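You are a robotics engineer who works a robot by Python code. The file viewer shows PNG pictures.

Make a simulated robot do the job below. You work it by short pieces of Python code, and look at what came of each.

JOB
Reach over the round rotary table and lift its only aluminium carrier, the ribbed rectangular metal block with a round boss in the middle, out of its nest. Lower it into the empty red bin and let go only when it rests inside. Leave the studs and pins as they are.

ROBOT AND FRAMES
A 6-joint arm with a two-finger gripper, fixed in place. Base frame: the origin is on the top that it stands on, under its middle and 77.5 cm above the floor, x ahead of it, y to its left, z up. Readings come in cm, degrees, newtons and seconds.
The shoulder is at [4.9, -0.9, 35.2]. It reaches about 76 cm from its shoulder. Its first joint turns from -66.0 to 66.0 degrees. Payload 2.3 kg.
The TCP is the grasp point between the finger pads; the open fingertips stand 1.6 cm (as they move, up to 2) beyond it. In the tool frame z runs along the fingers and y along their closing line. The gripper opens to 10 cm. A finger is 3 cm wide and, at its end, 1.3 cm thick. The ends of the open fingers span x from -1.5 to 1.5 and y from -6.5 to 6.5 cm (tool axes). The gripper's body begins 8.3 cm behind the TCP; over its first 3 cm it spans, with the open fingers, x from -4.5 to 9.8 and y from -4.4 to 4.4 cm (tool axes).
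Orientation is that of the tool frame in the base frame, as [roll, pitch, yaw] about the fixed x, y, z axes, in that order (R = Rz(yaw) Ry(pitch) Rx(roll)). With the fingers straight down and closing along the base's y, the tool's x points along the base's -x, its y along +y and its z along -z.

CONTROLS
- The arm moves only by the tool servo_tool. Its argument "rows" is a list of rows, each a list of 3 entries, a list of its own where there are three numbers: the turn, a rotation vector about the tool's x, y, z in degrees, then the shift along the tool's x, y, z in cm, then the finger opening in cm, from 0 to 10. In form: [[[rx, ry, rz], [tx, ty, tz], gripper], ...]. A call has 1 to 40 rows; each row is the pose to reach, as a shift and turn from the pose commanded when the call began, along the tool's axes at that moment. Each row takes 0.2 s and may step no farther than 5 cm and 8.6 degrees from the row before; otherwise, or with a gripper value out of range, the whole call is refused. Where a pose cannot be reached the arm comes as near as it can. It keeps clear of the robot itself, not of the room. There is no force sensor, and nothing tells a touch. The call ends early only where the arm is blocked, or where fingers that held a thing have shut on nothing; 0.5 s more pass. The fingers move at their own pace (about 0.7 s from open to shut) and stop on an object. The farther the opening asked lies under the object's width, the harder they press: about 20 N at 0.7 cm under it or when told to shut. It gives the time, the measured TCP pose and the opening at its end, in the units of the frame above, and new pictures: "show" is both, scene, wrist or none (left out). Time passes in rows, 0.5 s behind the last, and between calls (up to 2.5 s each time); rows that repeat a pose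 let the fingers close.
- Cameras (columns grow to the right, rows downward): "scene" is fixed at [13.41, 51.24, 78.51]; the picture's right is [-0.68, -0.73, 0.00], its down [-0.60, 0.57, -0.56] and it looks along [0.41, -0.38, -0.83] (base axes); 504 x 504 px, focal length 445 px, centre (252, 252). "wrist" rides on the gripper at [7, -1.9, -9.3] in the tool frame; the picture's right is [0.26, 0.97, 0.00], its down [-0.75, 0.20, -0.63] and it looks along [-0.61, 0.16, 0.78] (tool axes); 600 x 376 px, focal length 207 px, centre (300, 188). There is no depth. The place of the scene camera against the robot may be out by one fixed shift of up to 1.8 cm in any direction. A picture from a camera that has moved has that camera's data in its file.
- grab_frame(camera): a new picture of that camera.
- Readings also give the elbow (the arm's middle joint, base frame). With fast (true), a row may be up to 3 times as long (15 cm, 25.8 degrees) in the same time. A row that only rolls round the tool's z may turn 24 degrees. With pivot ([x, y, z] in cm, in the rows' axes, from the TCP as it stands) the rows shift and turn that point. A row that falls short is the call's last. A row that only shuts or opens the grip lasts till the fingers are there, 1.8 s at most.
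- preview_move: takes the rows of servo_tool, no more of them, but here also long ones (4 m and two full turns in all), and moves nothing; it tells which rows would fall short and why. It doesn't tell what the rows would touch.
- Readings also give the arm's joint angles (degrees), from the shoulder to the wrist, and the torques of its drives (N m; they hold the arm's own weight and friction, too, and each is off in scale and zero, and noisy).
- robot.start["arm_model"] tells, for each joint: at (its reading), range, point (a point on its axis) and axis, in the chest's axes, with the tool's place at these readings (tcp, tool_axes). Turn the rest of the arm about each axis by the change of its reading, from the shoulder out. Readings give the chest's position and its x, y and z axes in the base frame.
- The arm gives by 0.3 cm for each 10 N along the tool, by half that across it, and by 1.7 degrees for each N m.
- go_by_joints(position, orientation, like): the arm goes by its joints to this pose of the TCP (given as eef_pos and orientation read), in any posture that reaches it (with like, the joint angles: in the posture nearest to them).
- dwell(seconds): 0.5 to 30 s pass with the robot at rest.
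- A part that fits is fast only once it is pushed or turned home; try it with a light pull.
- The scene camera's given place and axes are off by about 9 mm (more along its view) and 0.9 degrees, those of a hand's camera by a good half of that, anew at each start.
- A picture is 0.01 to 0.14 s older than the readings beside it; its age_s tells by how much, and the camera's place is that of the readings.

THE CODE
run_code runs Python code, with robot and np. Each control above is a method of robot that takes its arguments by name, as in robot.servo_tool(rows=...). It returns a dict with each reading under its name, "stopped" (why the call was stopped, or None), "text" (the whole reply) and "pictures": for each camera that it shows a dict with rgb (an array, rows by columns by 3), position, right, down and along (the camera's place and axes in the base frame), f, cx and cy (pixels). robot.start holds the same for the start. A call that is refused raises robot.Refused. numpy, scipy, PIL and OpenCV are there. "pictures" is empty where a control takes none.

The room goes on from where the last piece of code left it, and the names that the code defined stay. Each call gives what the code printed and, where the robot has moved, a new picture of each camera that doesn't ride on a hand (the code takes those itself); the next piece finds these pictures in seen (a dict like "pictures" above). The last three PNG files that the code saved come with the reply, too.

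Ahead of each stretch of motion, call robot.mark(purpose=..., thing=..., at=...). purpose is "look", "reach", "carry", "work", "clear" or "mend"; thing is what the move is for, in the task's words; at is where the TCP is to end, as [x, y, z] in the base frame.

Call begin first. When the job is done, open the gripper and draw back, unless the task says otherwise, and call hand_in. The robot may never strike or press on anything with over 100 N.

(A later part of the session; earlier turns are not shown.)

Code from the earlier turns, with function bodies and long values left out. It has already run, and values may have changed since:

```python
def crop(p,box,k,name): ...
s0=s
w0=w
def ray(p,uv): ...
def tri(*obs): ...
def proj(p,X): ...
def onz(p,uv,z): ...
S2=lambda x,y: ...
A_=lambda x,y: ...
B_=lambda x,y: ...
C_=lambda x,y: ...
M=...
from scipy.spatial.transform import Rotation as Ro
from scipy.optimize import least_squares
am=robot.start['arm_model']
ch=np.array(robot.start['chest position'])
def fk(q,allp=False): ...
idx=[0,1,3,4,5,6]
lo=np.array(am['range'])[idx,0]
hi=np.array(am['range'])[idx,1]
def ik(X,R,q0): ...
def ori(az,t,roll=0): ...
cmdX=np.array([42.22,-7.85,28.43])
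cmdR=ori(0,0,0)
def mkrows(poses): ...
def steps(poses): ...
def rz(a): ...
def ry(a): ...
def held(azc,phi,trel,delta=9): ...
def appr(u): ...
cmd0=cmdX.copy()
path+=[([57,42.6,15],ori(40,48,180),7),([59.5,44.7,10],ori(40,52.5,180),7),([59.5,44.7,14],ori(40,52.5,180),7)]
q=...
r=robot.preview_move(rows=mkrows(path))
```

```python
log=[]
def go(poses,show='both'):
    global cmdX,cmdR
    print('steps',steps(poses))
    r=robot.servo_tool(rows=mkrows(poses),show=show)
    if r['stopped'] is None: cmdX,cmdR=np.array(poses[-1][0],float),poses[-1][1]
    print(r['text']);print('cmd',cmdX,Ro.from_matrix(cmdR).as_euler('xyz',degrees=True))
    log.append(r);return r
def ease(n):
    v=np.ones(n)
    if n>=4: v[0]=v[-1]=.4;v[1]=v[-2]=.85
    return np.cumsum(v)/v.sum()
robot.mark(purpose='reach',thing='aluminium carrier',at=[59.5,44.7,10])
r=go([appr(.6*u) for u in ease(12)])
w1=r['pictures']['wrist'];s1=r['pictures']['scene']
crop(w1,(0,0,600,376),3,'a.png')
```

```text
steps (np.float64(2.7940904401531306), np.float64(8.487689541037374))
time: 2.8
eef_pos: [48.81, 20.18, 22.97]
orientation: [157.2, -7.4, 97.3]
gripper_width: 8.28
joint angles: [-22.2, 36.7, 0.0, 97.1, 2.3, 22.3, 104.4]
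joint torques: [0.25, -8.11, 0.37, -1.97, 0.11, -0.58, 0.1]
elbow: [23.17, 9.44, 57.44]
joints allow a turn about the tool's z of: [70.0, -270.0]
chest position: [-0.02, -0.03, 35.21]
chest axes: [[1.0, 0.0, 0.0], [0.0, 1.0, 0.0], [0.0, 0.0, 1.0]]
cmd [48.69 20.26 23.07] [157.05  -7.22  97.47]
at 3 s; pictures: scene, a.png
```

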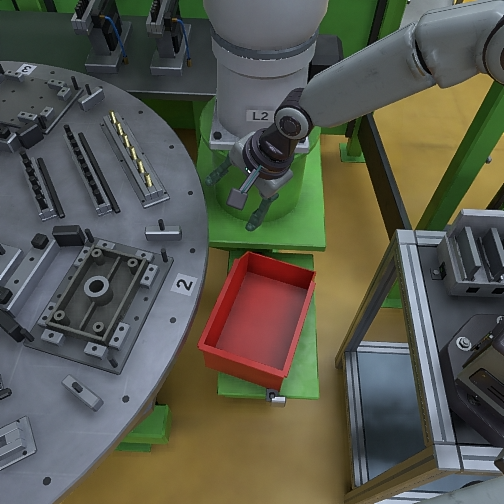

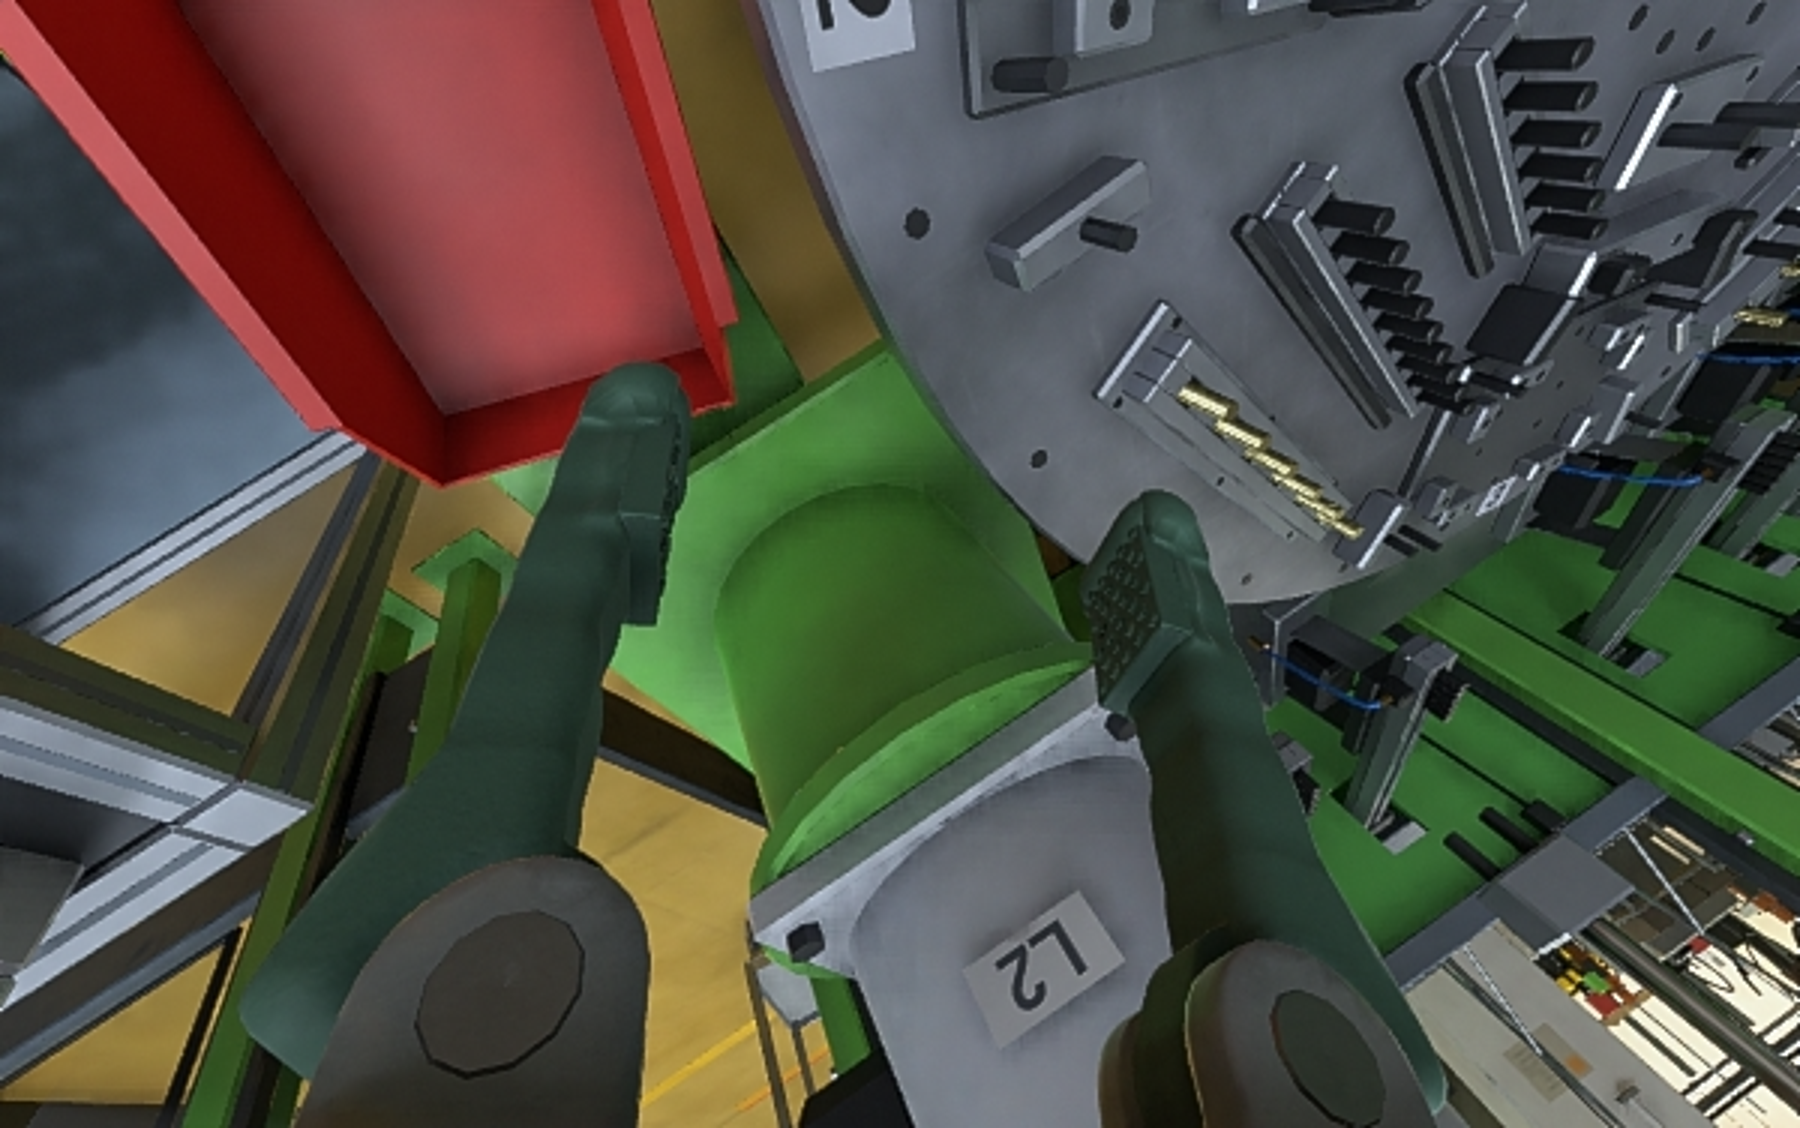

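```python
r1=robot.grab_frame(camera='wrist');w1b=r1['pictures']['wrist'];print(r1['text'],w1b['position'],w1['position'])
Xa=cmdX.copy();Xb=np.array([54.5,40.5,18])
robot.mark(purpose='reach',thing='aluminium carrier',at=[59.5,44.7,10])
r=go([(Xa+(Xb-Xa)*u,ori(24+16*u,24+19*u,108+72*u),8.2-1.2*u) for u in ease(9)])
r2=robot.grab_frame(camera='wrist');w2=r2['pictures']['wrist'];s2=r['pictures']['scene']
crop(w2,(0,0,600,376),3,'a.png')
```

```text
taken [42.65 25.59 31.66] [42.65 25.59 31.66]
steps (np.float64(2.8880200922662134), np.float64(8.430921989939312))
time: 5.0
eef_pos: [54.31, 40.41, 18.04]
orientation: [179.9, -43.2, 40.1]
gripper_width: 7.06
joint angles: [-35.7, 62.5, 0.0, 66.1, 19.0, 8.8, 158.0]
joint torques: [-0.05, -10.9, 0.17, -2.48, 0.15, -0.8, 0.16]
elbow: [26.49, 18.81, 46.49]
joints allow a turn about the tool's z of: [20.0, -330.0]
chest position: [-0.02, -0.03, 35.21]
chest axes: [[1.0, 0.0, 0.0], [0.0, 1.0, 0.0], [0.0, 0.0, 1.0]]
cmd [54.5 40.5 18. ] [180. -43.  40.]
at 5 s; pictures: scene, a.png
```

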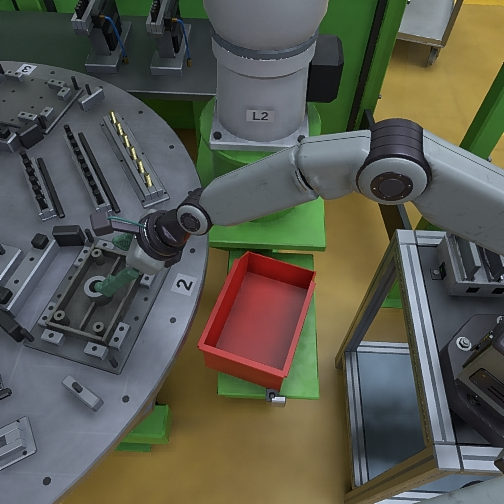

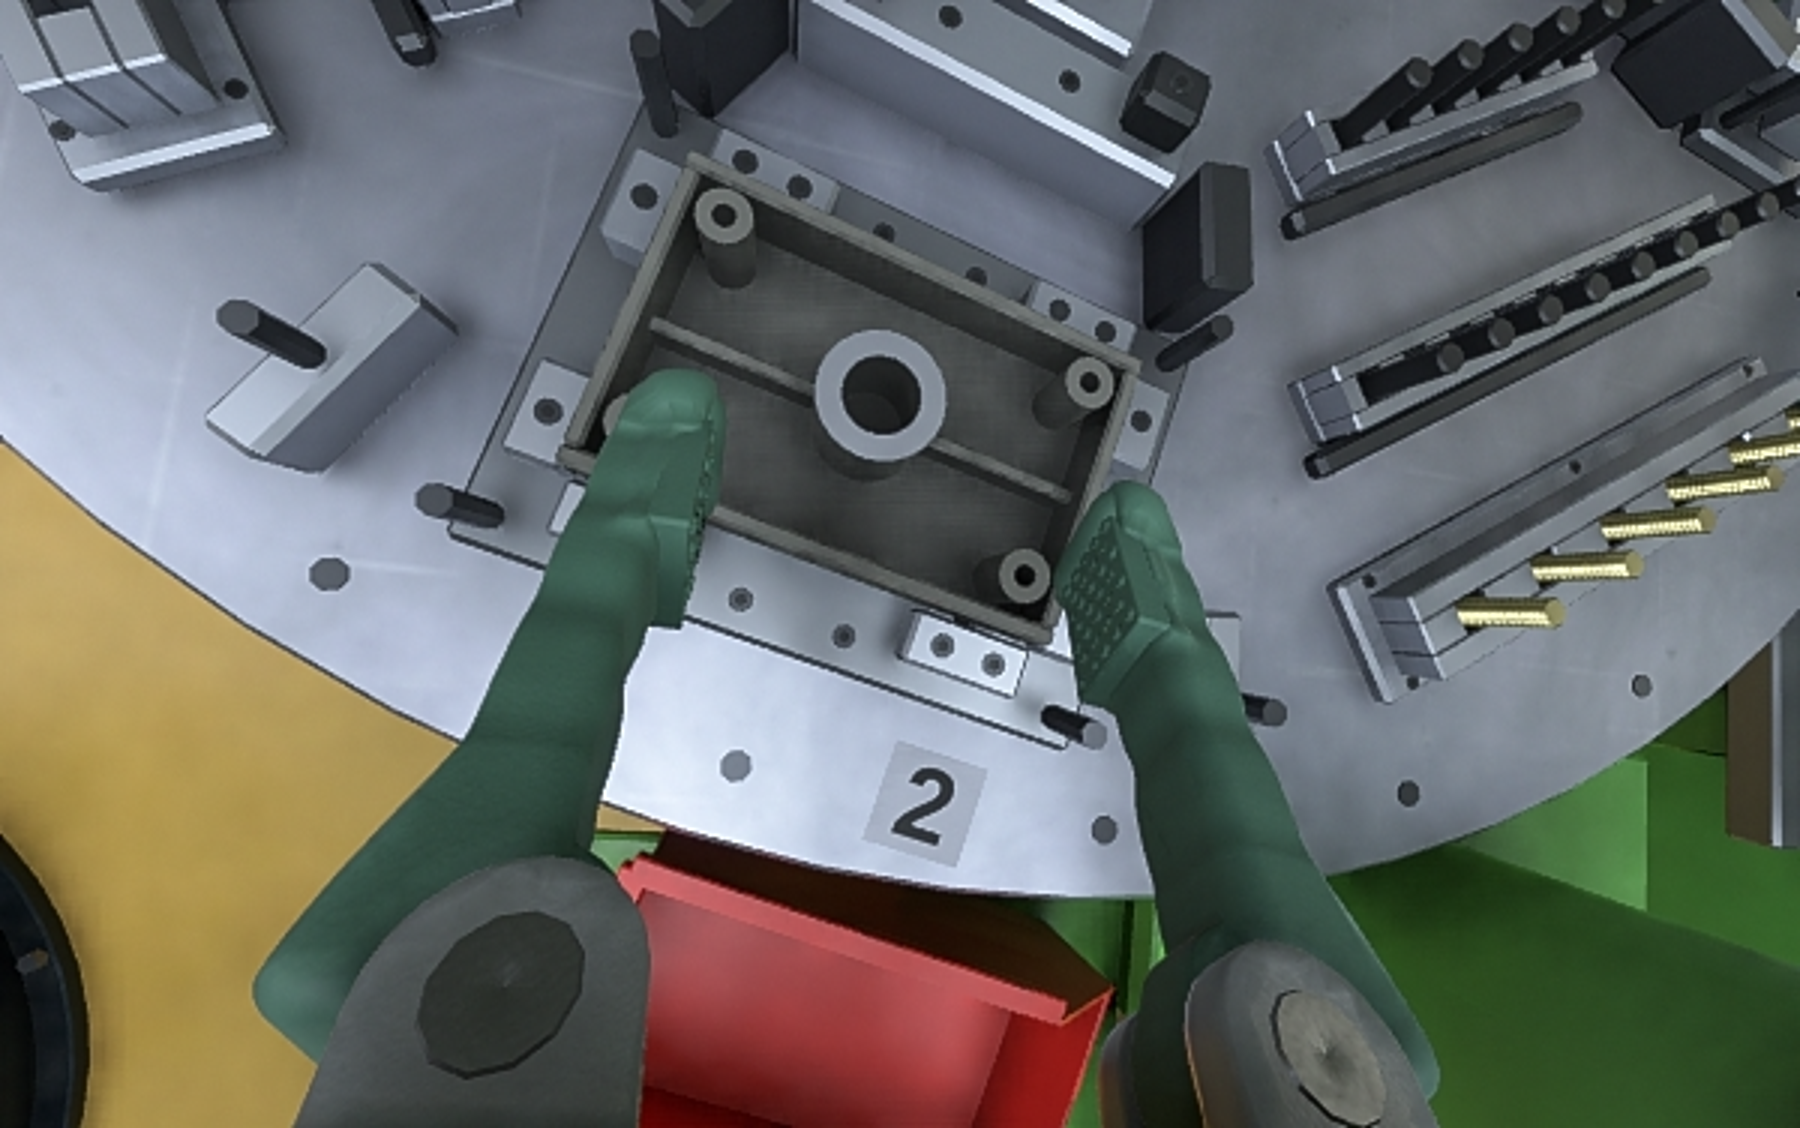

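```python
T3=lambda x,y:(x/3,y/3)
obs={k:{'s':a,'w0':b} for k,(a,b) in M.items()}
del obs['greencorner']
def add(v,d):
    for k,uv in d.items(): obs.setdefault(k,{})[v]=uv
add('w2',{k:T3(*p) for k,p in dict(boss=(881,395),post_tr=(1024.5,575.5),post_tl=(1089,382),post_bl=(724,215),c_tr=(1049,644),c_br=(557,463),c_bl=(690,153),c_tl=(1141,362),hole1=(1104,830),hole2=(735,766),lab1=(987,770),lab2=(957,867),lab3=(863,838),lab4=(897,740),ph1=(844,635),ph2=(740.5,598.5),bl1=(993,664),bl2=(942,645),bin_in_bl=(643,889),bin_front_l=(1111,989),bin_lip_l=(1062,1020),hole3=(329,574),hole0=(1408,793),holem=(1641,685),e1=(644,196),e2=(548,410),e3=(1140,421),f1=(745,161),f2=(799,187),f3=(1059,309),f4=(1105,331),g1=(950,16),g2=(1069,80)).items()})
add('w1',{k:T3(*p) for k,p in dict(hole1=(917,223),hole0=(1039,458),holem=(1246,579),lab1=(915,49),lab2=(812,72),bin_front_l=(732,404),bin_front_r=(441,486),bin_lip_r=(340,428),bin_lip_l=(720,325),bolt=(806,941),e4=(1120,13),bin_floor_fr=(444,414),bin_floor_fl=(703,346)).items()})
add('s',dict(hole3=T3(377,1197),hole0=T3(571,578),holem=T3(514,440),e1=S2(288,879),e2=S2(591,969),e3=S2(664,242),e4=S2(933,314),f1=S2(243,756),f2=S2(287,685),f3=S2(491,351),f4=S2(528,291),g1=S2(45,501),g2=S2(151,344),bin_floor_fl=C_(541,290)))
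cams={'s':s0,'w0':w0,'w1':w1b,'w2':w2}
def adj(p,d):
    B=np.array([p['right'],p['down'],p['along']]).T
    U,_,Vt=np.linalg.svd(B);B=U@Vt
    B2=B@Ro.from_rotvec(np.radians(d[3:6])).as_matrix()
    q=dict(p);q.update(position=np.array(p['position'])+B@d[:3],right=B2[:,0],down=B2[:,1],along=B2[:,2]);return q
def ba():
    keys=[k for k in obs if len(obs[k])>1];W=[v for v in cams if v!='s']
    n=12+6*len(W)
    def C(x):
        c={'s':adj(cams['s'],x[:6])}
        for i,v in enumerate(W): c[v]=adj(cams[v],x[6:12]+x[12+6*i:18+6*i])
        return c
    sig=np.r_[[.8,.8,1.2,.7,.7,.7],[.35,.35,.5,.4,.4,.4],[.06,.06,.06,.15,.15,.15]*len(W)]
    def f(x):
        c=C(x);res=[x[:n]/sig]
        for j,k in enumerate(keys):
            for v,uv in obs[k].items(): res.append((proj(c[v],x[n+3*j:n+3*j+3])-uv)/.4)
        return np.concatenate(res)
    x0=np.r_[np.zeros(n),np.concatenate([tri(*[(cams[v],uv) for v,uv in obs[k].items()])[0] for k in keys])]
    r=least_squares(f,x0,loss='soft_l1')
    print(r.x[:n].reshape(-1,6),'rms',np.sqrt(np.mean(r.fun[n:]**2))*.4)
    c=C(r.x);P={k:r.x[n+3*j:n+3*j+3] for j,k in enumerate(keys)}
    for k in keys: print(k,P[k],{v:round(float(np.linalg.norm(proj(c[v],P[k])-uv)),1) for v,uv in obs[k].items()})
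    return c,P,r.x[:6],r.x[6:12]
c,P,ds,dw=ba()
crop(w2,(170,35,410,235),7,'a.png')
```

```text
[[ 0.48  0.47  0.96 -0.28  0.4  -0.78]
 [-0.12 -0.03  0.94  0.18  0.41  0.12]
 [ 0.   -0.01 -0.    0.01  0.06 -0.08]
 [ 0.02  0.01  0.03  0.   -0.09 -0.01]
 [-0.02 -0.   -0.02  0.01  0.07  0.13]] rms 2.2268280368915176
boss [58.68 44.19  9.66] {'s': 0.1, 'w0': 0.1, 'w2': 0.1}
post_tr [58.98 36.69  9.03] {'s': 0.1, 'w0': 0.1, 'w2': 0.1}
post_tl [65.12 40.37  9.09] {'s': 0.2, 'w0': 0.3, 'w2': 0.1}
post_br [52.29 48.    9.1 ] {'s': 0.1, 'w0': 0.1}
post_bl [58.45 51.69  9.07] {'s': 0.1, 'w0': 0.1, 'w2': 0.1}
c_tr [58.35 34.23  8.47] {'s': 0.6, 'w0': 0.1, 'w2': 0.2}
c_br [49.72 48.55  8.53] {'s': 0.5, 'w0': 0.2, 'w2': 0.3}
c_bl [58.99 54.14  8.58] {'s': 0.5, 'w0': 1.0, 'w2': 0.1}
c_tl [67.51 39.74  8.65] {'s': 0.5, 'w0': 0.1, 'w2': 0.3}
hole1 [56.55 25.38  4.28] {'s': 0.2, 'w0': 0.2, 'w2': 0.2, 'w1': 0.2}
hole2 [47.13 37.34  4.32] {'s': 0.3, 'w0': 0.1, 'w2': 0.2}
lab1 [54.36 30.61  4.28] {'s': 0.4, 'w0': 0.1, 'w2': 0.4, 'w1': 0.3}
lab2 [50.95 28.58  4.23] {'s': 0.1, 'w0': 0.1, 'w2': 0.4, 'w1': 0.3}
lab3 [48.96 32.01  4.24] {'s': 0.2, 'w0': 0.0, 'w2': 0.1}
lab4 [52.32 34.03  4.31] {'s': 0.3, 'w0': 0.2, 'w2': 0.1}
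ph1 [53.25 38.64  5.44] {'s': 0.3, 'w0': 0.2, 'w2': 0.1}
ph2 [51.2  42.07  5.46] {'s': 0.1, 'w0': 0.0, 'w2': 0.0}
bl1 [56.64 34.61  7.23] {'s': 0.3, 'w0': 0.1, 'w2': 0.1}
bl2 [55.63 36.33  7.21] {'s': 0.1, 'w0': 0.2, 'w2': 0.2}
bl3 [50.33 45.25  7.3 ] {'s': 0.2, 'w0': 0.2}
bl4 [49.29 46.95  7.32] {'s': 0.0, 'w0': 0.1}
bin_in_bl [40.91 35.56  1.65] {'s': 0.2, 'w0': 0.2, 'w2': 0.0}
bin_in_br [27.89 28.54  1.7 ] {'s': 0.0, 'w0': 0.0}
bin_front_l [52.73 13.71 -3.47] {'s': 0.2, 'w0': 0.2, 'w2': 0.2, 'w1': 0.5}
bin_front_r [39.35  6.64 -3.68] {'s': 0.3, 'w0': 0.2, 'w1': 0.3}
bin_lip_l [50.12 18.75  1.56] {'s': 0.2, 'w0': 0.4, 'w2': 0.4, 'w1': 0.5}
bin_lip_r [36.74 11.69  1.79] {'s': 0.2, 'w0': 0.6, 'w1': 0.5}
bolt [53.69 -0.52 19.44] {'s': 0.2, 'w0': 0.0, 'w1': 0.2}
hole3 [41.16 51.34  4.33] {'w2': 0.0, 's': 0.0}
hole0 [68.66 16.33  4.36] {'w2': 0.1, 'w1': 0.2, 's': 0.0}
holem [82.6  10.89  4.55] {'w2': 0.3, 'w1': 33.7, 's': 0.1}
e1 [57.24 54.59  7.26] {'w2': 0.0, 's': 0.0}
e2 [50.39 50.49  7.33] {'w2': 0.1, 's': 0.1}
e3 [66.68 38.    7.81] {'w2': 0.0, 's': 0.0}
f1 [60.83 53.79  7.3 ] {'w2': 0.1, 's': 0.1}
f2 [61.8  52.05  7.36] {'w2': 0.1, 's': 0.1}
f3 [67.21 43.19  7.18] {'w2': 0.0, 's': 0.0}
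f4 [68.21 41.45  7.19] {'w2': 0.0, 's': 0.1}
g1 [70.37 54.    7.78] {'w2': 0.0, 's': 0.0}
g2 [72.95 49.75  7.73] {'w2': 0.1, 's': 0.1}
e4 [60.23 33.85  7.28] {'w1': 0.0, 's': 0.0}
bin_floor_fl [51.93 14.88 -9.58] {'w1': 0.3, 's': 0.4}
at 5 s; pictures: a.png
```

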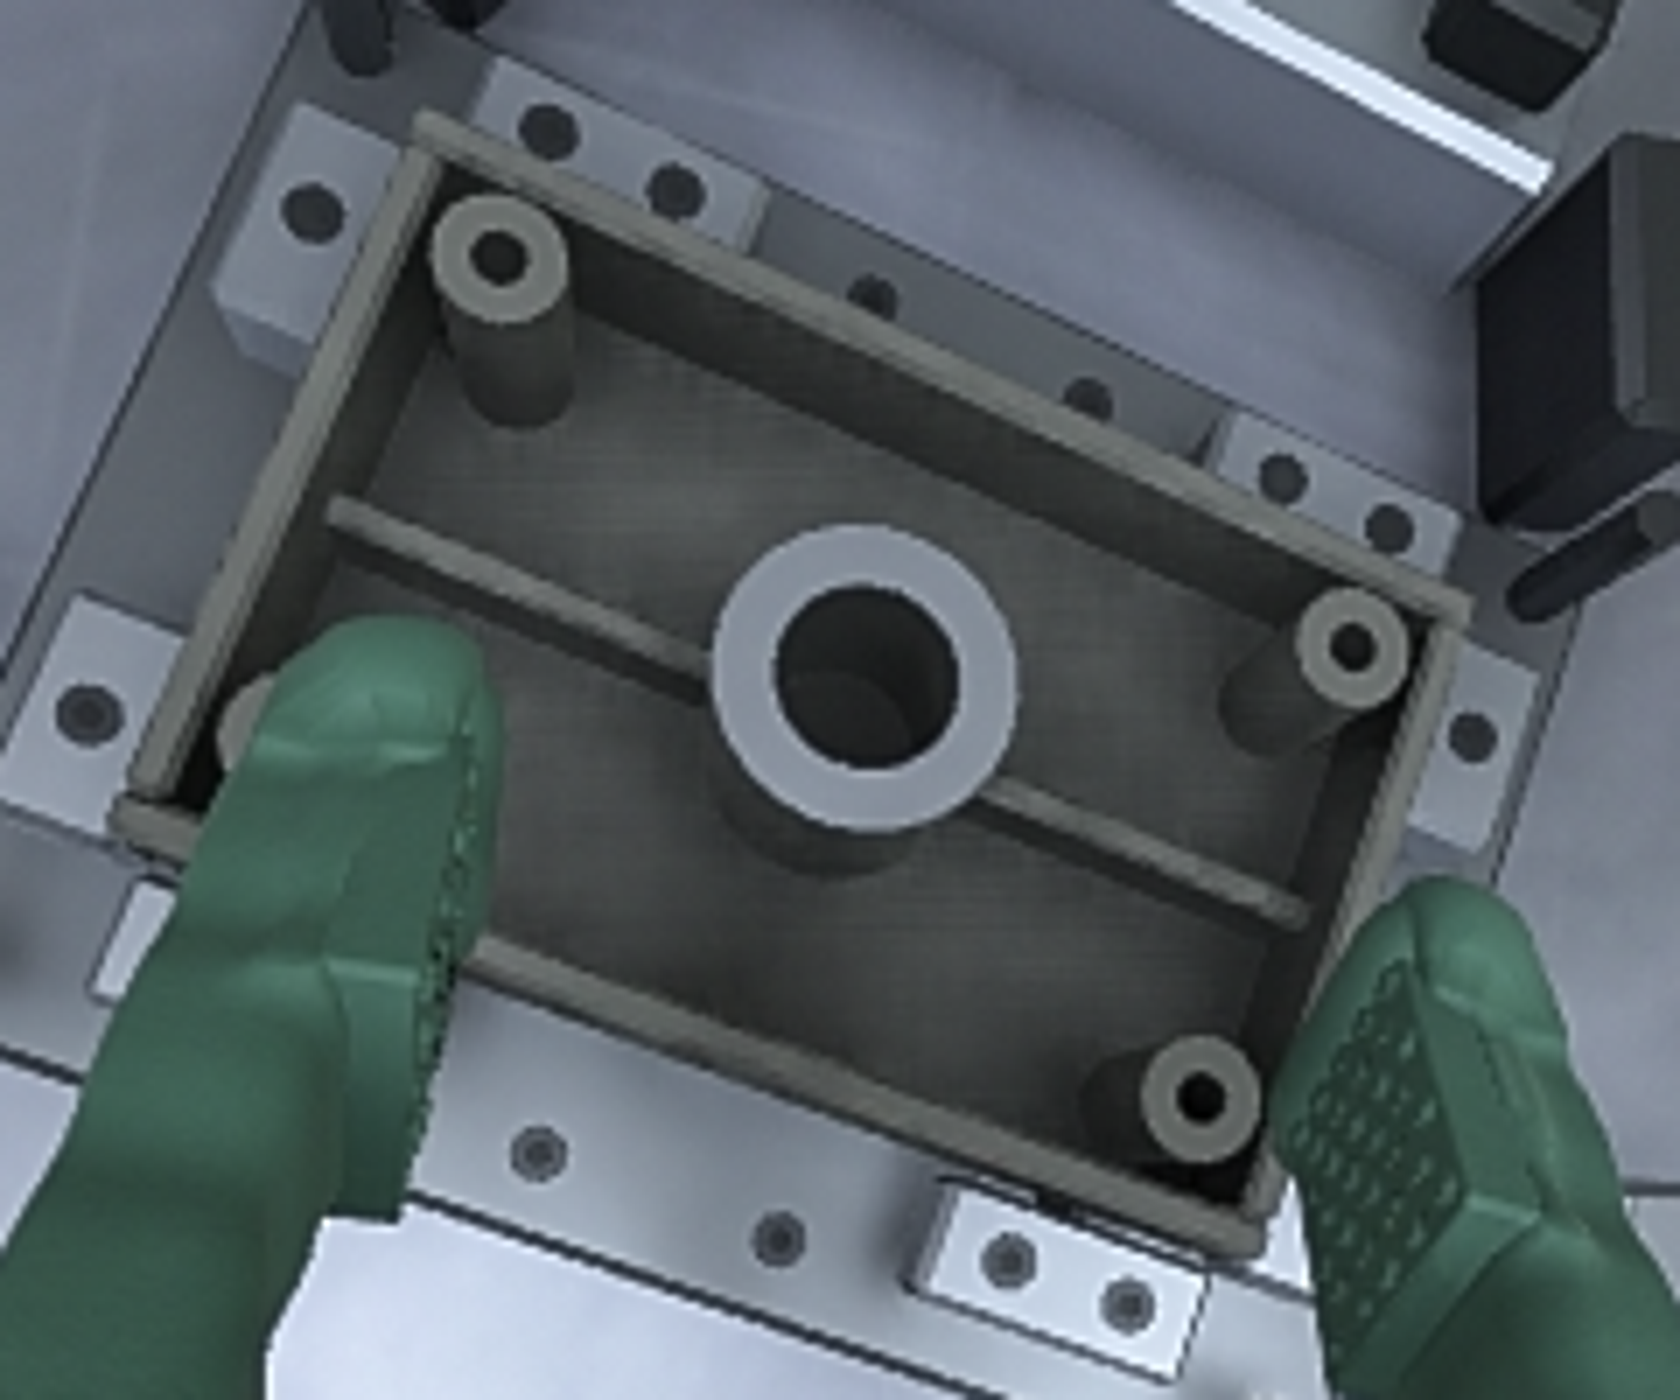

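```python
del obs['holem']['w1']
D_=lambda x,y:(170+x/7,35+y/7)
add('w2',dict(rib_l=D_(333,507),rib_r=D_(1305,915)))
add('s',dict(rib_r=S2(766,327)))
add('w0',dict(rib_l=A_(1028,517),bin_floor_bl=B_(760,637)))
c,P,ds,dw=ba()
for z in (6.5,7,7.5,8):
    print(z,'w2',onz(c['w2'],D_(333,507),z),onz(c['w2'],D_(1305,915),z),'s',onz(c['s'],S2(766,327),z),onz(c['s'],S2(490,830),z))
for uv in ((712,680),(1018,680),(865,524),(868,832)): print(np.linalg.norm(onz(c['w2'],D_(*uv),P['boss'][2])-P['boss']))
def toolcam(p,r):
    R=Ro.from_euler('xyz',r['orientation'],degrees=True).as_matrix();X=np.array(r['eef_pos'])
    q=dict(p);q.update(position=R.T@(p['position']-X),right=R.T@p['right'],down=R.T@p['down'],along=R.T@p['along']);return q
tc=toolcam(adj(w2,dw),log[-1]);print(tc['position'])
def ony(p,uv,y):
    o,d=ray(p,uv);return o+d*(y-o[1])/d[1]
print(ony(tc,(206,170),-5),ony(tc,(398.6,211),5))
for uv in ((420,970),(398,1220),(472,740),(500,700)): print('L',ony(tc,D_(*uv),-3.53))
for uv in ((1465,1200),(1410,960),(1275,1110),(1325,1385),(1405,905)): print('R',ony(tc,D_(*uv),3.53))
```

```text
[[ 0.48  0.29  0.84 -0.37  0.41 -0.8 ]
 [-0.09 -0.    0.8   0.14  0.37  0.13]
 [ 0.01 -0.   -0.01  0.02  0.07 -0.07]
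 [ 0.    0.01  0.02 -0.06 -0.02 -0.  ]
 [-0.01 -0.01 -0.01  0.05 -0.01  0.1 ]] rms 0.16955291220763472
boss [58.65 44.19  9.8 ] {'s': 0.1, 'w0': 0.1, 'w2': 0.1}
post_tr [58.94 36.7   9.16] {'s': 0.1, 'w0': 0.1, 'w2': 0.1}
post_tl [65.08 40.37  9.21] {'s': 0.2, 'w0': 0.2, 'w2': 0.1}
post_br [52.26 48.    9.23] {'s': 0.1, 'w0': 0.1}
post_bl [58.42 51.69  9.2 ] {'s': 0.1, 'w0': 0.1, 'w2': 0.1}
c_tr [58.32 34.24  8.6 ] {'s': 0.6, 'w0': 0.1, 'w2': 0.2}
c_br [49.69 48.56  8.66] {'s': 0.5, 'w0': 0.2, 'w2': 0.3}
c_bl [58.96 54.14  8.71] {'s': 0.5, 'w0': 1.0, 'w2': 0.0}
c_tl [67.47 39.74  8.78] {'s': 0.5, 'w0': 0.1, 'w2': 0.2}
hole1 [56.51 25.39  4.41] {'s': 0.1, 'w0': 0.2, 'w2': 0.2, 'w1': 0.2}
hole2 [47.09 37.35  4.45] {'s': 0.3, 'w0': 0.1, 'w2': 0.2}
lab1 [54.32 30.62  4.41] {'s': 0.4, 'w0': 0.1, 'w2': 0.4, 'w1': 0.3}
lab2 [50.91 28.59  4.36] {'s': 0.1, 'w0': 0.1, 'w2': 0.5, 'w1': 0.3}
lab3 [48.92 32.01  4.37] {'s': 0.2, 'w0': 0.0, 'w2': 0.1}
lab4 [52.28 34.03  4.44] {'s': 0.3, 'w0': 0.2, 'w2': 0.1}
ph1 [53.22 38.65  5.57] {'s': 0.3, 'w0': 0.2, 'w2': 0.1}
ph2 [51.16 42.07  5.59] {'s': 0.0, 'w0': 0.0, 'w2': 0.0}
bl1 [56.6  34.62  7.36] {'s': 0.3, 'w0': 0.1, 'w2': 0.1}
bl2 [55.59 36.34  7.35] {'s': 0.1, 'w0': 0.2, 'w2': 0.2}
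bl3 [50.29 45.25  7.43] {'s': 0.2, 'w0': 0.2}
bl4 [49.26 46.96  7.45] {'s': 0.0, 'w0': 0.0}
bin_in_bl [40.87 35.56  1.79] {'s': 0.2, 'w0': 0.2, 'w2': 0.0}
bin_in_br [27.86 28.54  1.84] {'s': 0.1, 'w0': 0.0}
bin_front_l [52.7  13.73 -3.37] {'s': 0.2, 'w0': 0.2, 'w2': 0.2, 'w1': 0.6}
bin_front_r [39.3   6.65 -3.55] {'s': 0.4, 'w0': 0.2, 'w1': 0.3}
bin_lip_l [50.08 18.76  1.68] {'s': 0.2, 'w0': 0.4, 'w2': 0.4, 'w1': 0.5}
bin_lip_r [36.69 11.7   1.92] {'s': 0.1, 'w0': 0.7, 'w1': 0.5}
bolt [53.63 -0.51 19.59] {'s': 0.3, 'w0': 0.0, 'w1': 0.1}
hole3 [41.11 51.34  4.5 ] {'w2': 0.0, 's': 0.0}
hole0 [68.65 16.32  4.43] {'w2': 0.0, 'w1': 0.1, 's': 0.0}
holem [82.6  10.86  4.54] {'w2': 0.1, 's': 0.2}
e1 [57.2  54.59  7.4 ] {'w2': 0.0, 's': 0.0}
e2 [50.35 50.49  7.47] {'w2': 0.1, 's': 0.1}
e3 [66.62 38.01  7.95] {'w2': 0.0, 's': 0.0}
f1 [60.79 53.8   7.43] {'w2': 0.1, 's': 0.1}
f2 [61.77 52.05  7.49] {'w2': 0.1, 's': 0.1}
f3 [67.17 43.19  7.29] {'w2': 0.0, 's': 0.1}
f4 [68.18 41.46  7.3 ] {'w2': 0.0, 's': 0.1}
g1 [70.33 54.01  7.9 ] {'w2': 0.0, 's': 0.0}
g2 [72.92 49.75  7.84] {'w2': 0.1, 's': 0.2}
e4 [60.19 33.86  7.43] {'w1': 0.0, 's': 0.0}
bin_floor_fl [51.95 14.83 -9.62] {'w1': 0.3, 's': 0.4}
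rib_l [54.69 50.79  7.86] {'w2': 0.1, 'w0': 0.3}
rib_r [62.64 37.49  7.7 ] {'w2': 0.1, 's': 0.2}
6.5 w2 [54.86 51.42  6.5 ] [63.23 37.3   6.5 ] s [63.49 37.22  6.5 ] [55.6  50.38  6.5 ]
7 w2 [54.8  51.19  7.  ] [62.98 37.38  7.  ] s [63.13 37.32  7.  ] [55.31 50.38  7.  ]
7.5 w2 [54.74 50.96  7.5 ] [62.74 37.46  7.5 ] s [62.78 37.41  7.5 ] [55.01 50.38  7.5 ]
8 w2 [54.68 50.72  8.  ] [62.49 37.55  8.  ] s [62.43 37.51  8.  ] [54.71 50.39  8.  ]
2.053040756063901
2.12924591709343
2.1095889716068212
2.1174586563128983
[ 6.5  -1.75 -8.62]
[-0.93 -5.    0.84] [ 0.63  5.   -1.29]
L [-0.12 -3.53 -0.09]
L [-2.53 -3.53 -0.26]
L [ 1.11 -3.53  1.11]
L [ 0.95 -3.53  2.13]
R [ 1.06  3.53 -1.77]
R [1.53 3.53 0.34]
R [-0.59  3.53  1.02]
R [-1.01  3.53 -1.67]
R [1.72 3.53 0.81]
at 5 s; pictures: none, as the robot has not moved
```

```python
G=np.array([58.7,44.22,10.05])
for t in (47,48,49): print(t,*ik(G,ori(40.5,t,180),[-36,90,0,30,10,15,165]))
Xa=cmdX.copy();Xb=np.array([58.1,43.7,12.0])
poses=[(Xa+(Xb-Xa)*u,ori(40+.5*u,43+5.5*u,180),7-.4*u) for u in ease(5)]
print(robot.preview_move(rows=mkrows(poses+[(G,ori(40.5,48.5,180),6.6)]))['text'])
robot.mark(purpose='reach',thing='aluminium carrier',at=G.tolist())
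r=go(poses)
r3=robot.grab_frame(camera='wrist');w3=r3['pictures']['wrist'];s3=r['pictures']['scene']
crop(w3,(0,0,600,376),3,'a.png');crop(s3,(10,210,200,400),7,'b.png')
for k in ('boss','post_tl','post_bl','post_tr','rib_l','rib_r'): print(k,proj(adj(w3,dw),P[k])*3)
```

```text
47 [-36.06  91.68   0.    21.5    9.46  20.16 168.08] 2.658633302696791e-13
48 [-36.04  90.31   0.    25.3   11.54  16.8  165.96] 1.7914728719267322e-13
49 [-36.02  89.36   0.    28.17  14.14  13.97 163.32] 1.3451717370442217e-12
every row is in reach
steps (np.float64(2.1983296070481546), np.float64(1.5779083113628318))
time: 6.6
eef_pos: [57.94, 43.55, 12.0]
orientation: [-179.6, -48.3, 40.3]
gripper_width: 6.49
joint angles: [-35.9, 81.6, 0.0, 40.8, 20.6, 10.0, 156.9]
joint torques: [0.24, -12.13, 0.3, -2.85, 0.17, -0.77, 0.11]
elbow: [27.89, 20.35, 37.17]
joints allow a turn about the tool's z of: [20.0, -330.0]
chest position: [-0.02, -0.03, 35.21]
chest axes: [[1.0, 0.0, 0.0], [0.0, 1.0, 0.0], [0.0, 0.0, 1.0]]
cmd [58.1 43.7 12. ] [180.  -48.5  40.5]
boss [888.74 534.59]
post_tl [1175.49  504.6 ]
post_bl [664.99 283.28]
post_tr [1100.16  789.53]
rib_l [561.62 429.56]
rib_r [1148.04  657.51]
at 7 s; pictures: scene, a.png, b.png
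```

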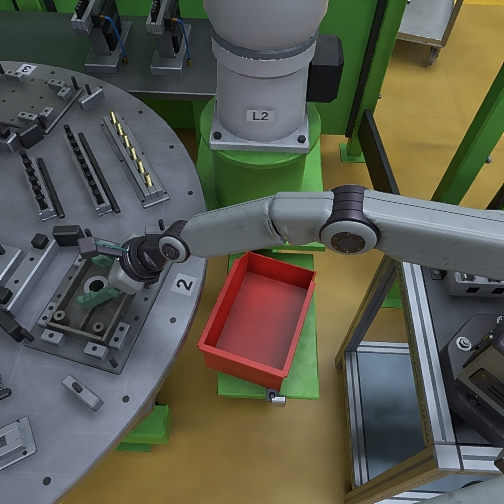

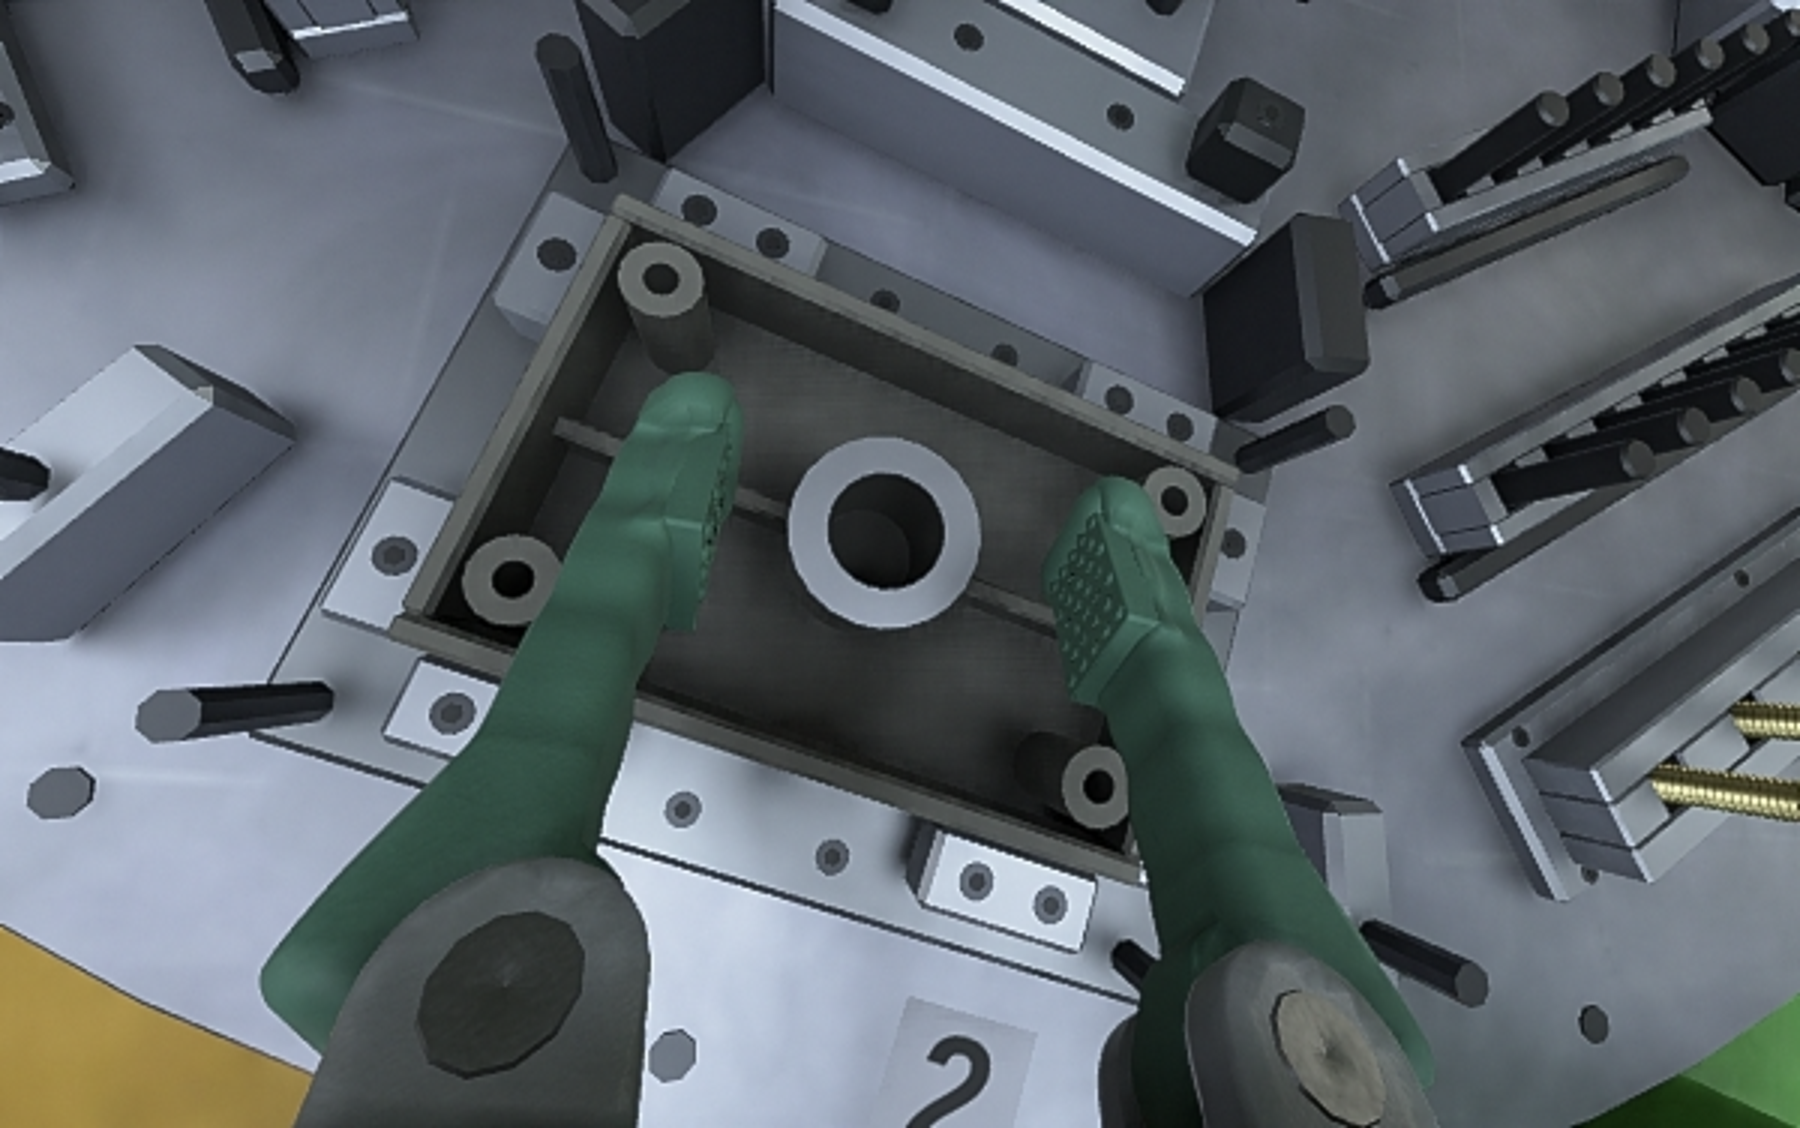

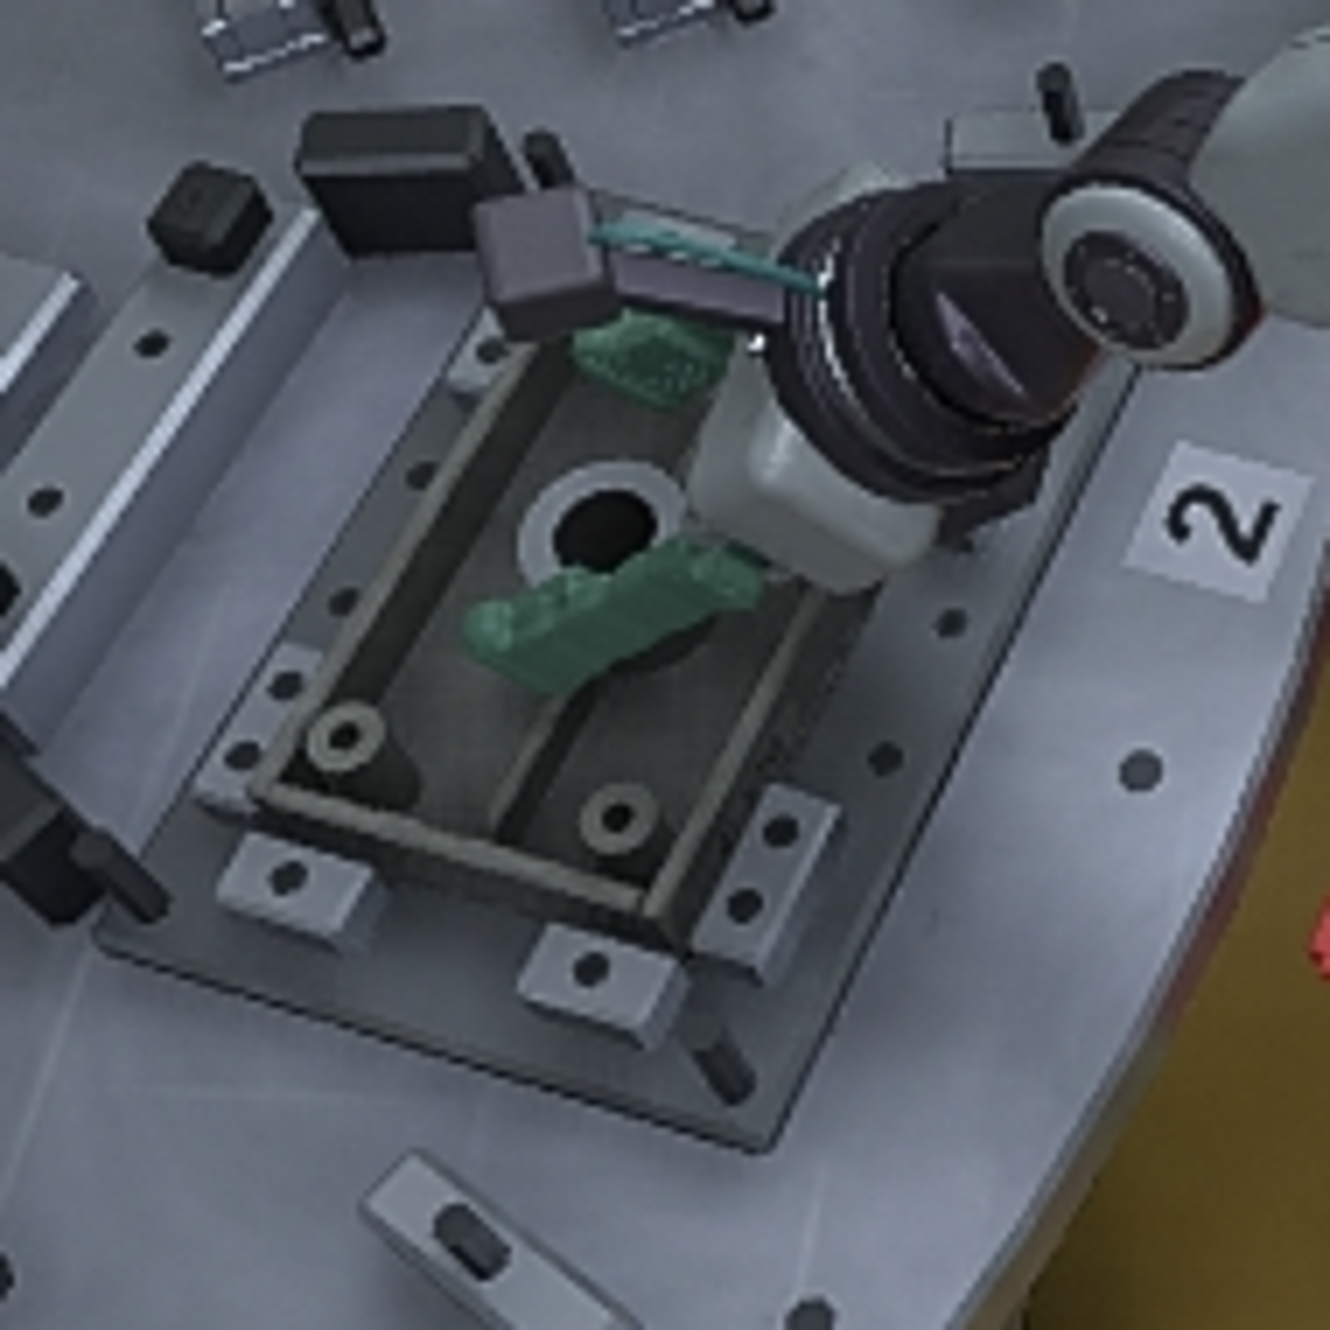

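```python
cams['w3']=w3
add('w3',{k:T3(*p) for k,p in dict(boss=(886.5,531),post_tr=(1098,787),post_tl=(1174,501),post_bl=(660,279),post_br=(513,579),c_br=(388,634),c_bl=(617,193),c_tl=(1241,470),hole2=(672,1055),hole3=(61,792),hole0=(1594,1025),lab4=(908,996),ph1=(832,857),ph2=(682,809),bl1=(1050,905),bl2=(976,881),bl4=(452,712),e1=(556,254),e2=(394,555),f1=(699,209),f2=(772,243),f3=(1119,399),f4=(1179,426),g1=(969,37),g2=(1120,116),rib_l=(557,425)).items()})
c,P,ds,dw=ba()
tc=toolcam(c['w3'],log[-1]);ts=toolcam(c['s'],log[-1])
print('cam',tc['position'])
print('L tip ball',tri((tc,T3(697,415)),(ts,S2(489,626))))
print('R tip ball',tri((tc,T3(1113,515)),(ts,S2(596,347))))
print('L pad corner',tri((tc,T3(700,527)),(ts,S2(575,568))))
R=Ro.from_euler('xyz',log[-1]['orientation'],degrees=True).as_matrix()
for uv in ((660,408),(640,403),(680,402)):
    x=ony(ts,S2(*uv),3.3);print(x,R@x)
print('boss in tool',R.T@(P['boss']-log[-1]['eef_pos']))
```

```text
[[ 0.45  0.23  0.76 -0.35  0.46 -0.83]
 [-0.04  0.09  0.63  0.12  0.35  0.09]
 [ 0.01 -0.   -0.01  0.01  0.09 -0.07]
 [ 0.    0.01  0.03 -0.06 -0.02 -0.  ]
 [-0.05 -0.04 -0.04  0.07 -0.01  0.1 ]
 [ 0.03  0.03  0.02 -0.01 -0.01 -0.  ]] rms 0.19251401155608108
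boss [58.57 44.14 10.04] {'s': 0.2, 'w0': 0.1, 'w2': 0.0, 'w3': 0.1}
post_tr [58.86 36.67  9.39] {'s': 0.1, 'w0': 0.0, 'w2': 0.1, 'w3': 0.1}
post_tl [64.98 40.34  9.44] {'s': 0.3, 'w0': 0.1, 'w2': 0.0, 'w3': 0.1}
post_br [52.18 47.95  9.47] {'s': 0.1, 'w0': 0.1, 'w3': 0.0}
post_bl [58.31 51.62  9.43] {'s': 0.1, 'w0': 0.0, 'w2': 0.3, 'w3': 0.2}
c_tr [58.23 34.21  8.84] {'s': 0.6, 'w0': 0.1, 'w2': 0.2}
c_br [49.67 48.6   8.87] {'s': 0.2, 'w0': 0.1, 'w2': 1.5, 'w3': 0.5}
c_bl [58.87 54.09  8.98] {'s': 0.7, 'w0': 0.9, 'w2': 0.4, 'w3': 0.4}
c_tl [67.37 39.7   9.07] {'s': 0.7, 'w0': 0.2, 'w2': 0.3, 'w3': 0.5}
hole1 [56.44 25.38  4.65] {'s': 0.1, 'w0': 0.2, 'w2': 0.2, 'w1': 0.2}
hole2 [47.04 37.31  4.68] {'s': 0.3, 'w0': 0.0, 'w2': 0.3, 'w3': 0.1}
lab1 [54.25 30.6   4.65] {'s': 0.4, 'w0': 0.1, 'w2': 0.4, 'w1': 0.3}
lab2 [50.85 28.58  4.6 ] {'s': 0.1, 'w0': 0.0, 'w2': 0.5, 'w1': 0.3}
lab3 [48.86 31.99  4.61] {'s': 0.2, 'w0': 0.0, 'w2': 0.1}
lab4 [52.23 34.01  4.67] {'s': 0.3, 'w0': 0.2, 'w2': 0.2, 'w3': 0.1}
ph1 [53.12 38.59  5.85] {'s': 0.3, 'w0': 0.2, 'w2': 0.3, 'w3': 0.2}
ph2 [51.08 42.02  5.84] {'s': 0.1, 'w0': 0.1, 'w2': 0.1, 'w3': 0.1}
bl1 [56.52 34.59  7.61] {'s': 0.3, 'w0': 0.1, 'w2': 0.1, 'w3': 0.0}
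bl2 [55.51 36.3   7.6 ] {'s': 0.1, 'w0': 0.2, 'w2': 0.2, 'w3': 0.0}
bl3 [50.22 45.2   7.66] {'s': 0.2, 'w0': 0.2}
bl4 [49.22 46.93  7.66] {'s': 0.1, 'w0': 0.2, 'w3': 0.1}
bin_in_bl [40.82 35.52  2.03] {'s': 0.2, 'w0': 0.2, 'w2': 0.1}
bin_in_br [27.83 28.52  2.07] {'s': 0.0, 'w0': 0.0}
bin_front_l [52.64 13.73 -3.12] {'s': 0.2, 'w0': 0.3, 'w2': 0.2, 'w1': 0.6}
bin_front_r [39.26  6.66 -3.29] {'s': 0.3, 'w0': 0.3, 'w1': 0.3}
bin_lip_l [50.02 18.76  1.92] {'s': 0.2, 'w0': 0.4, 'w2': 0.4, 'w1': 0.5}
bin_lip_r [36.66 11.7   2.16] {'s': 0.1, 'w0': 0.6, 'w1': 0.4}
bolt [53.58 -0.47 19.81] {'s': 0.3, 'w0': 0.1, 'w1': 0.1}
hole3 [41.05 51.28  4.72] {'w2': 0.1, 's': 0.1, 'w3': 0.1}
hole0 [68.56 16.33  4.66] {'w2': 0.1, 'w1': 0.1, 's': 0.0, 'w3': 0.0}
holem [82.55 10.83  4.71] {'w2': 0.1, 's': 0.2}
e1 [57.09 54.52  7.64] {'w2': 0.1, 's': 0.1, 'w3': 0.1}
e2 [50.26 50.41  7.71] {'w2': 0.2, 's': 0.1, 'w3': 0.2}
e3 [66.51 37.98  8.2 ] {'w2': 0.0, 's': 0.0}
f1 [60.68 53.73  7.68] {'w2': 0.1, 's': 0.1, 'w3': 0.1}
f2 [61.65 51.99  7.72] {'w2': 0.0, 's': 0.2, 'w3': 0.1}
f3 [67.02 43.14  7.58] {'w2': 0.1, 's': 0.1, 'w3': 0.1}
f4 [68.07 41.42  7.53] {'w2': 0.0, 's': 0.1, 'w3': 0.0}
g1 [70.23 53.95  8.1 ] {'w2': 0.1, 's': 0.1, 'w3': 0.1}
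g2 [72.83 49.71  8.03] {'w2': 0.2, 's': 0.2, 'w3': 0.1}
e4 [60.11 33.84  7.66] {'w1': 0.0, 's': 0.0}
bin_floor_fl [51.88 14.83 -9.33] {'w1': 0.3, 's': 0.4}
rib_l [54.61 50.73  8.1 ] {'w2': 0.1, 'w0': 0.3, 'w3': 0.1}
rib_r [62.54 37.46  7.94] {'w2': 0.1, 's': 0.2}
cam [ 6.67 -1.85 -8.82]
L tip ball (array([ 1.34, -3.92,  1.1 ]), [0.08, 0.08])
R tip ball (array([ 1.92,  3.17, -0.23]), [0.02, 0.02])
L pad corner (array([ 1.26, -3.14, -1.93]), [0.01, 0.01])
[-0.75  3.3   1.1 ] [ 2.39 -2.29 -1.31]
[-0.33  3.3   1.36] [ 2.75 -1.98 -1.17]
[-0.86  3.3   0.37] [ 1.92 -2.7  -0.9 ]
boss in tool [-0.89 -0.03  1.95]
at 7 s; pictures: none, as the robot has not moved
```

```python
G=np.array([58.7,44.25,10.1]);RG=ori(40.5,48.5,180)
Xa=cmdX.copy()
robot.mark(purpose='reach',thing='aluminium carrier',at=G.tolist())
r=go([(Xa+(G-Xa)*u,RG,g) for u,g in ((.35,6.2),(.75,5.8),(1,5.4))]+[(G,RG,3.0)])
r4=robot.grab_frame(camera='wrist');w4=r4['pictures']['wrist'];s4=r['pictures']['scene']
crop(w4,(0,0,600,376),3,'a.png');crop(s4,(10,210,200,400),7,'b.png')
for k in ('boss','post_tl','post_bl','post_tr','post_br'): print(k,proj(adj(w4,dw),P[k])*3)
```

```text
steps (np.float64(0.8268010643437772), np.float64(0.0))
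time: 8.3
eef_pos: [58.76, 44.23, 10.07]
orientation: [-179.7, -48.7, 40.3]
gripper_width: 4.0
joint angles: [-36.0, 89.1, 0.0, 28.2, 13.8, 14.4, 163.8]
joint torques: [0.44, -12.02, 0.12, -3.07, 0.11, -0.83, 0.1]
elbow: [28.07, 20.46, 32.86]
joints allow a turn about the tool's z of: [10.0, -330.0]
chest position: [-0.02, -0.03, 35.21]
chest axes: [[1.0, 0.0, 0.0], [0.0, 1.0, 0.0], [0.0, 0.0, 1.0]]
cmd [58.7  44.25 10.1 ] [180.  -48.5  40.5]
boss [894.95 560.83]
post_tl [1224.32  521.78]
post_bl [629.02 263.57]
post_tr [1142.57  858.71]
post_br [446.82 621.72]
at 8 s; pictures: scene, a.png, b.png
```

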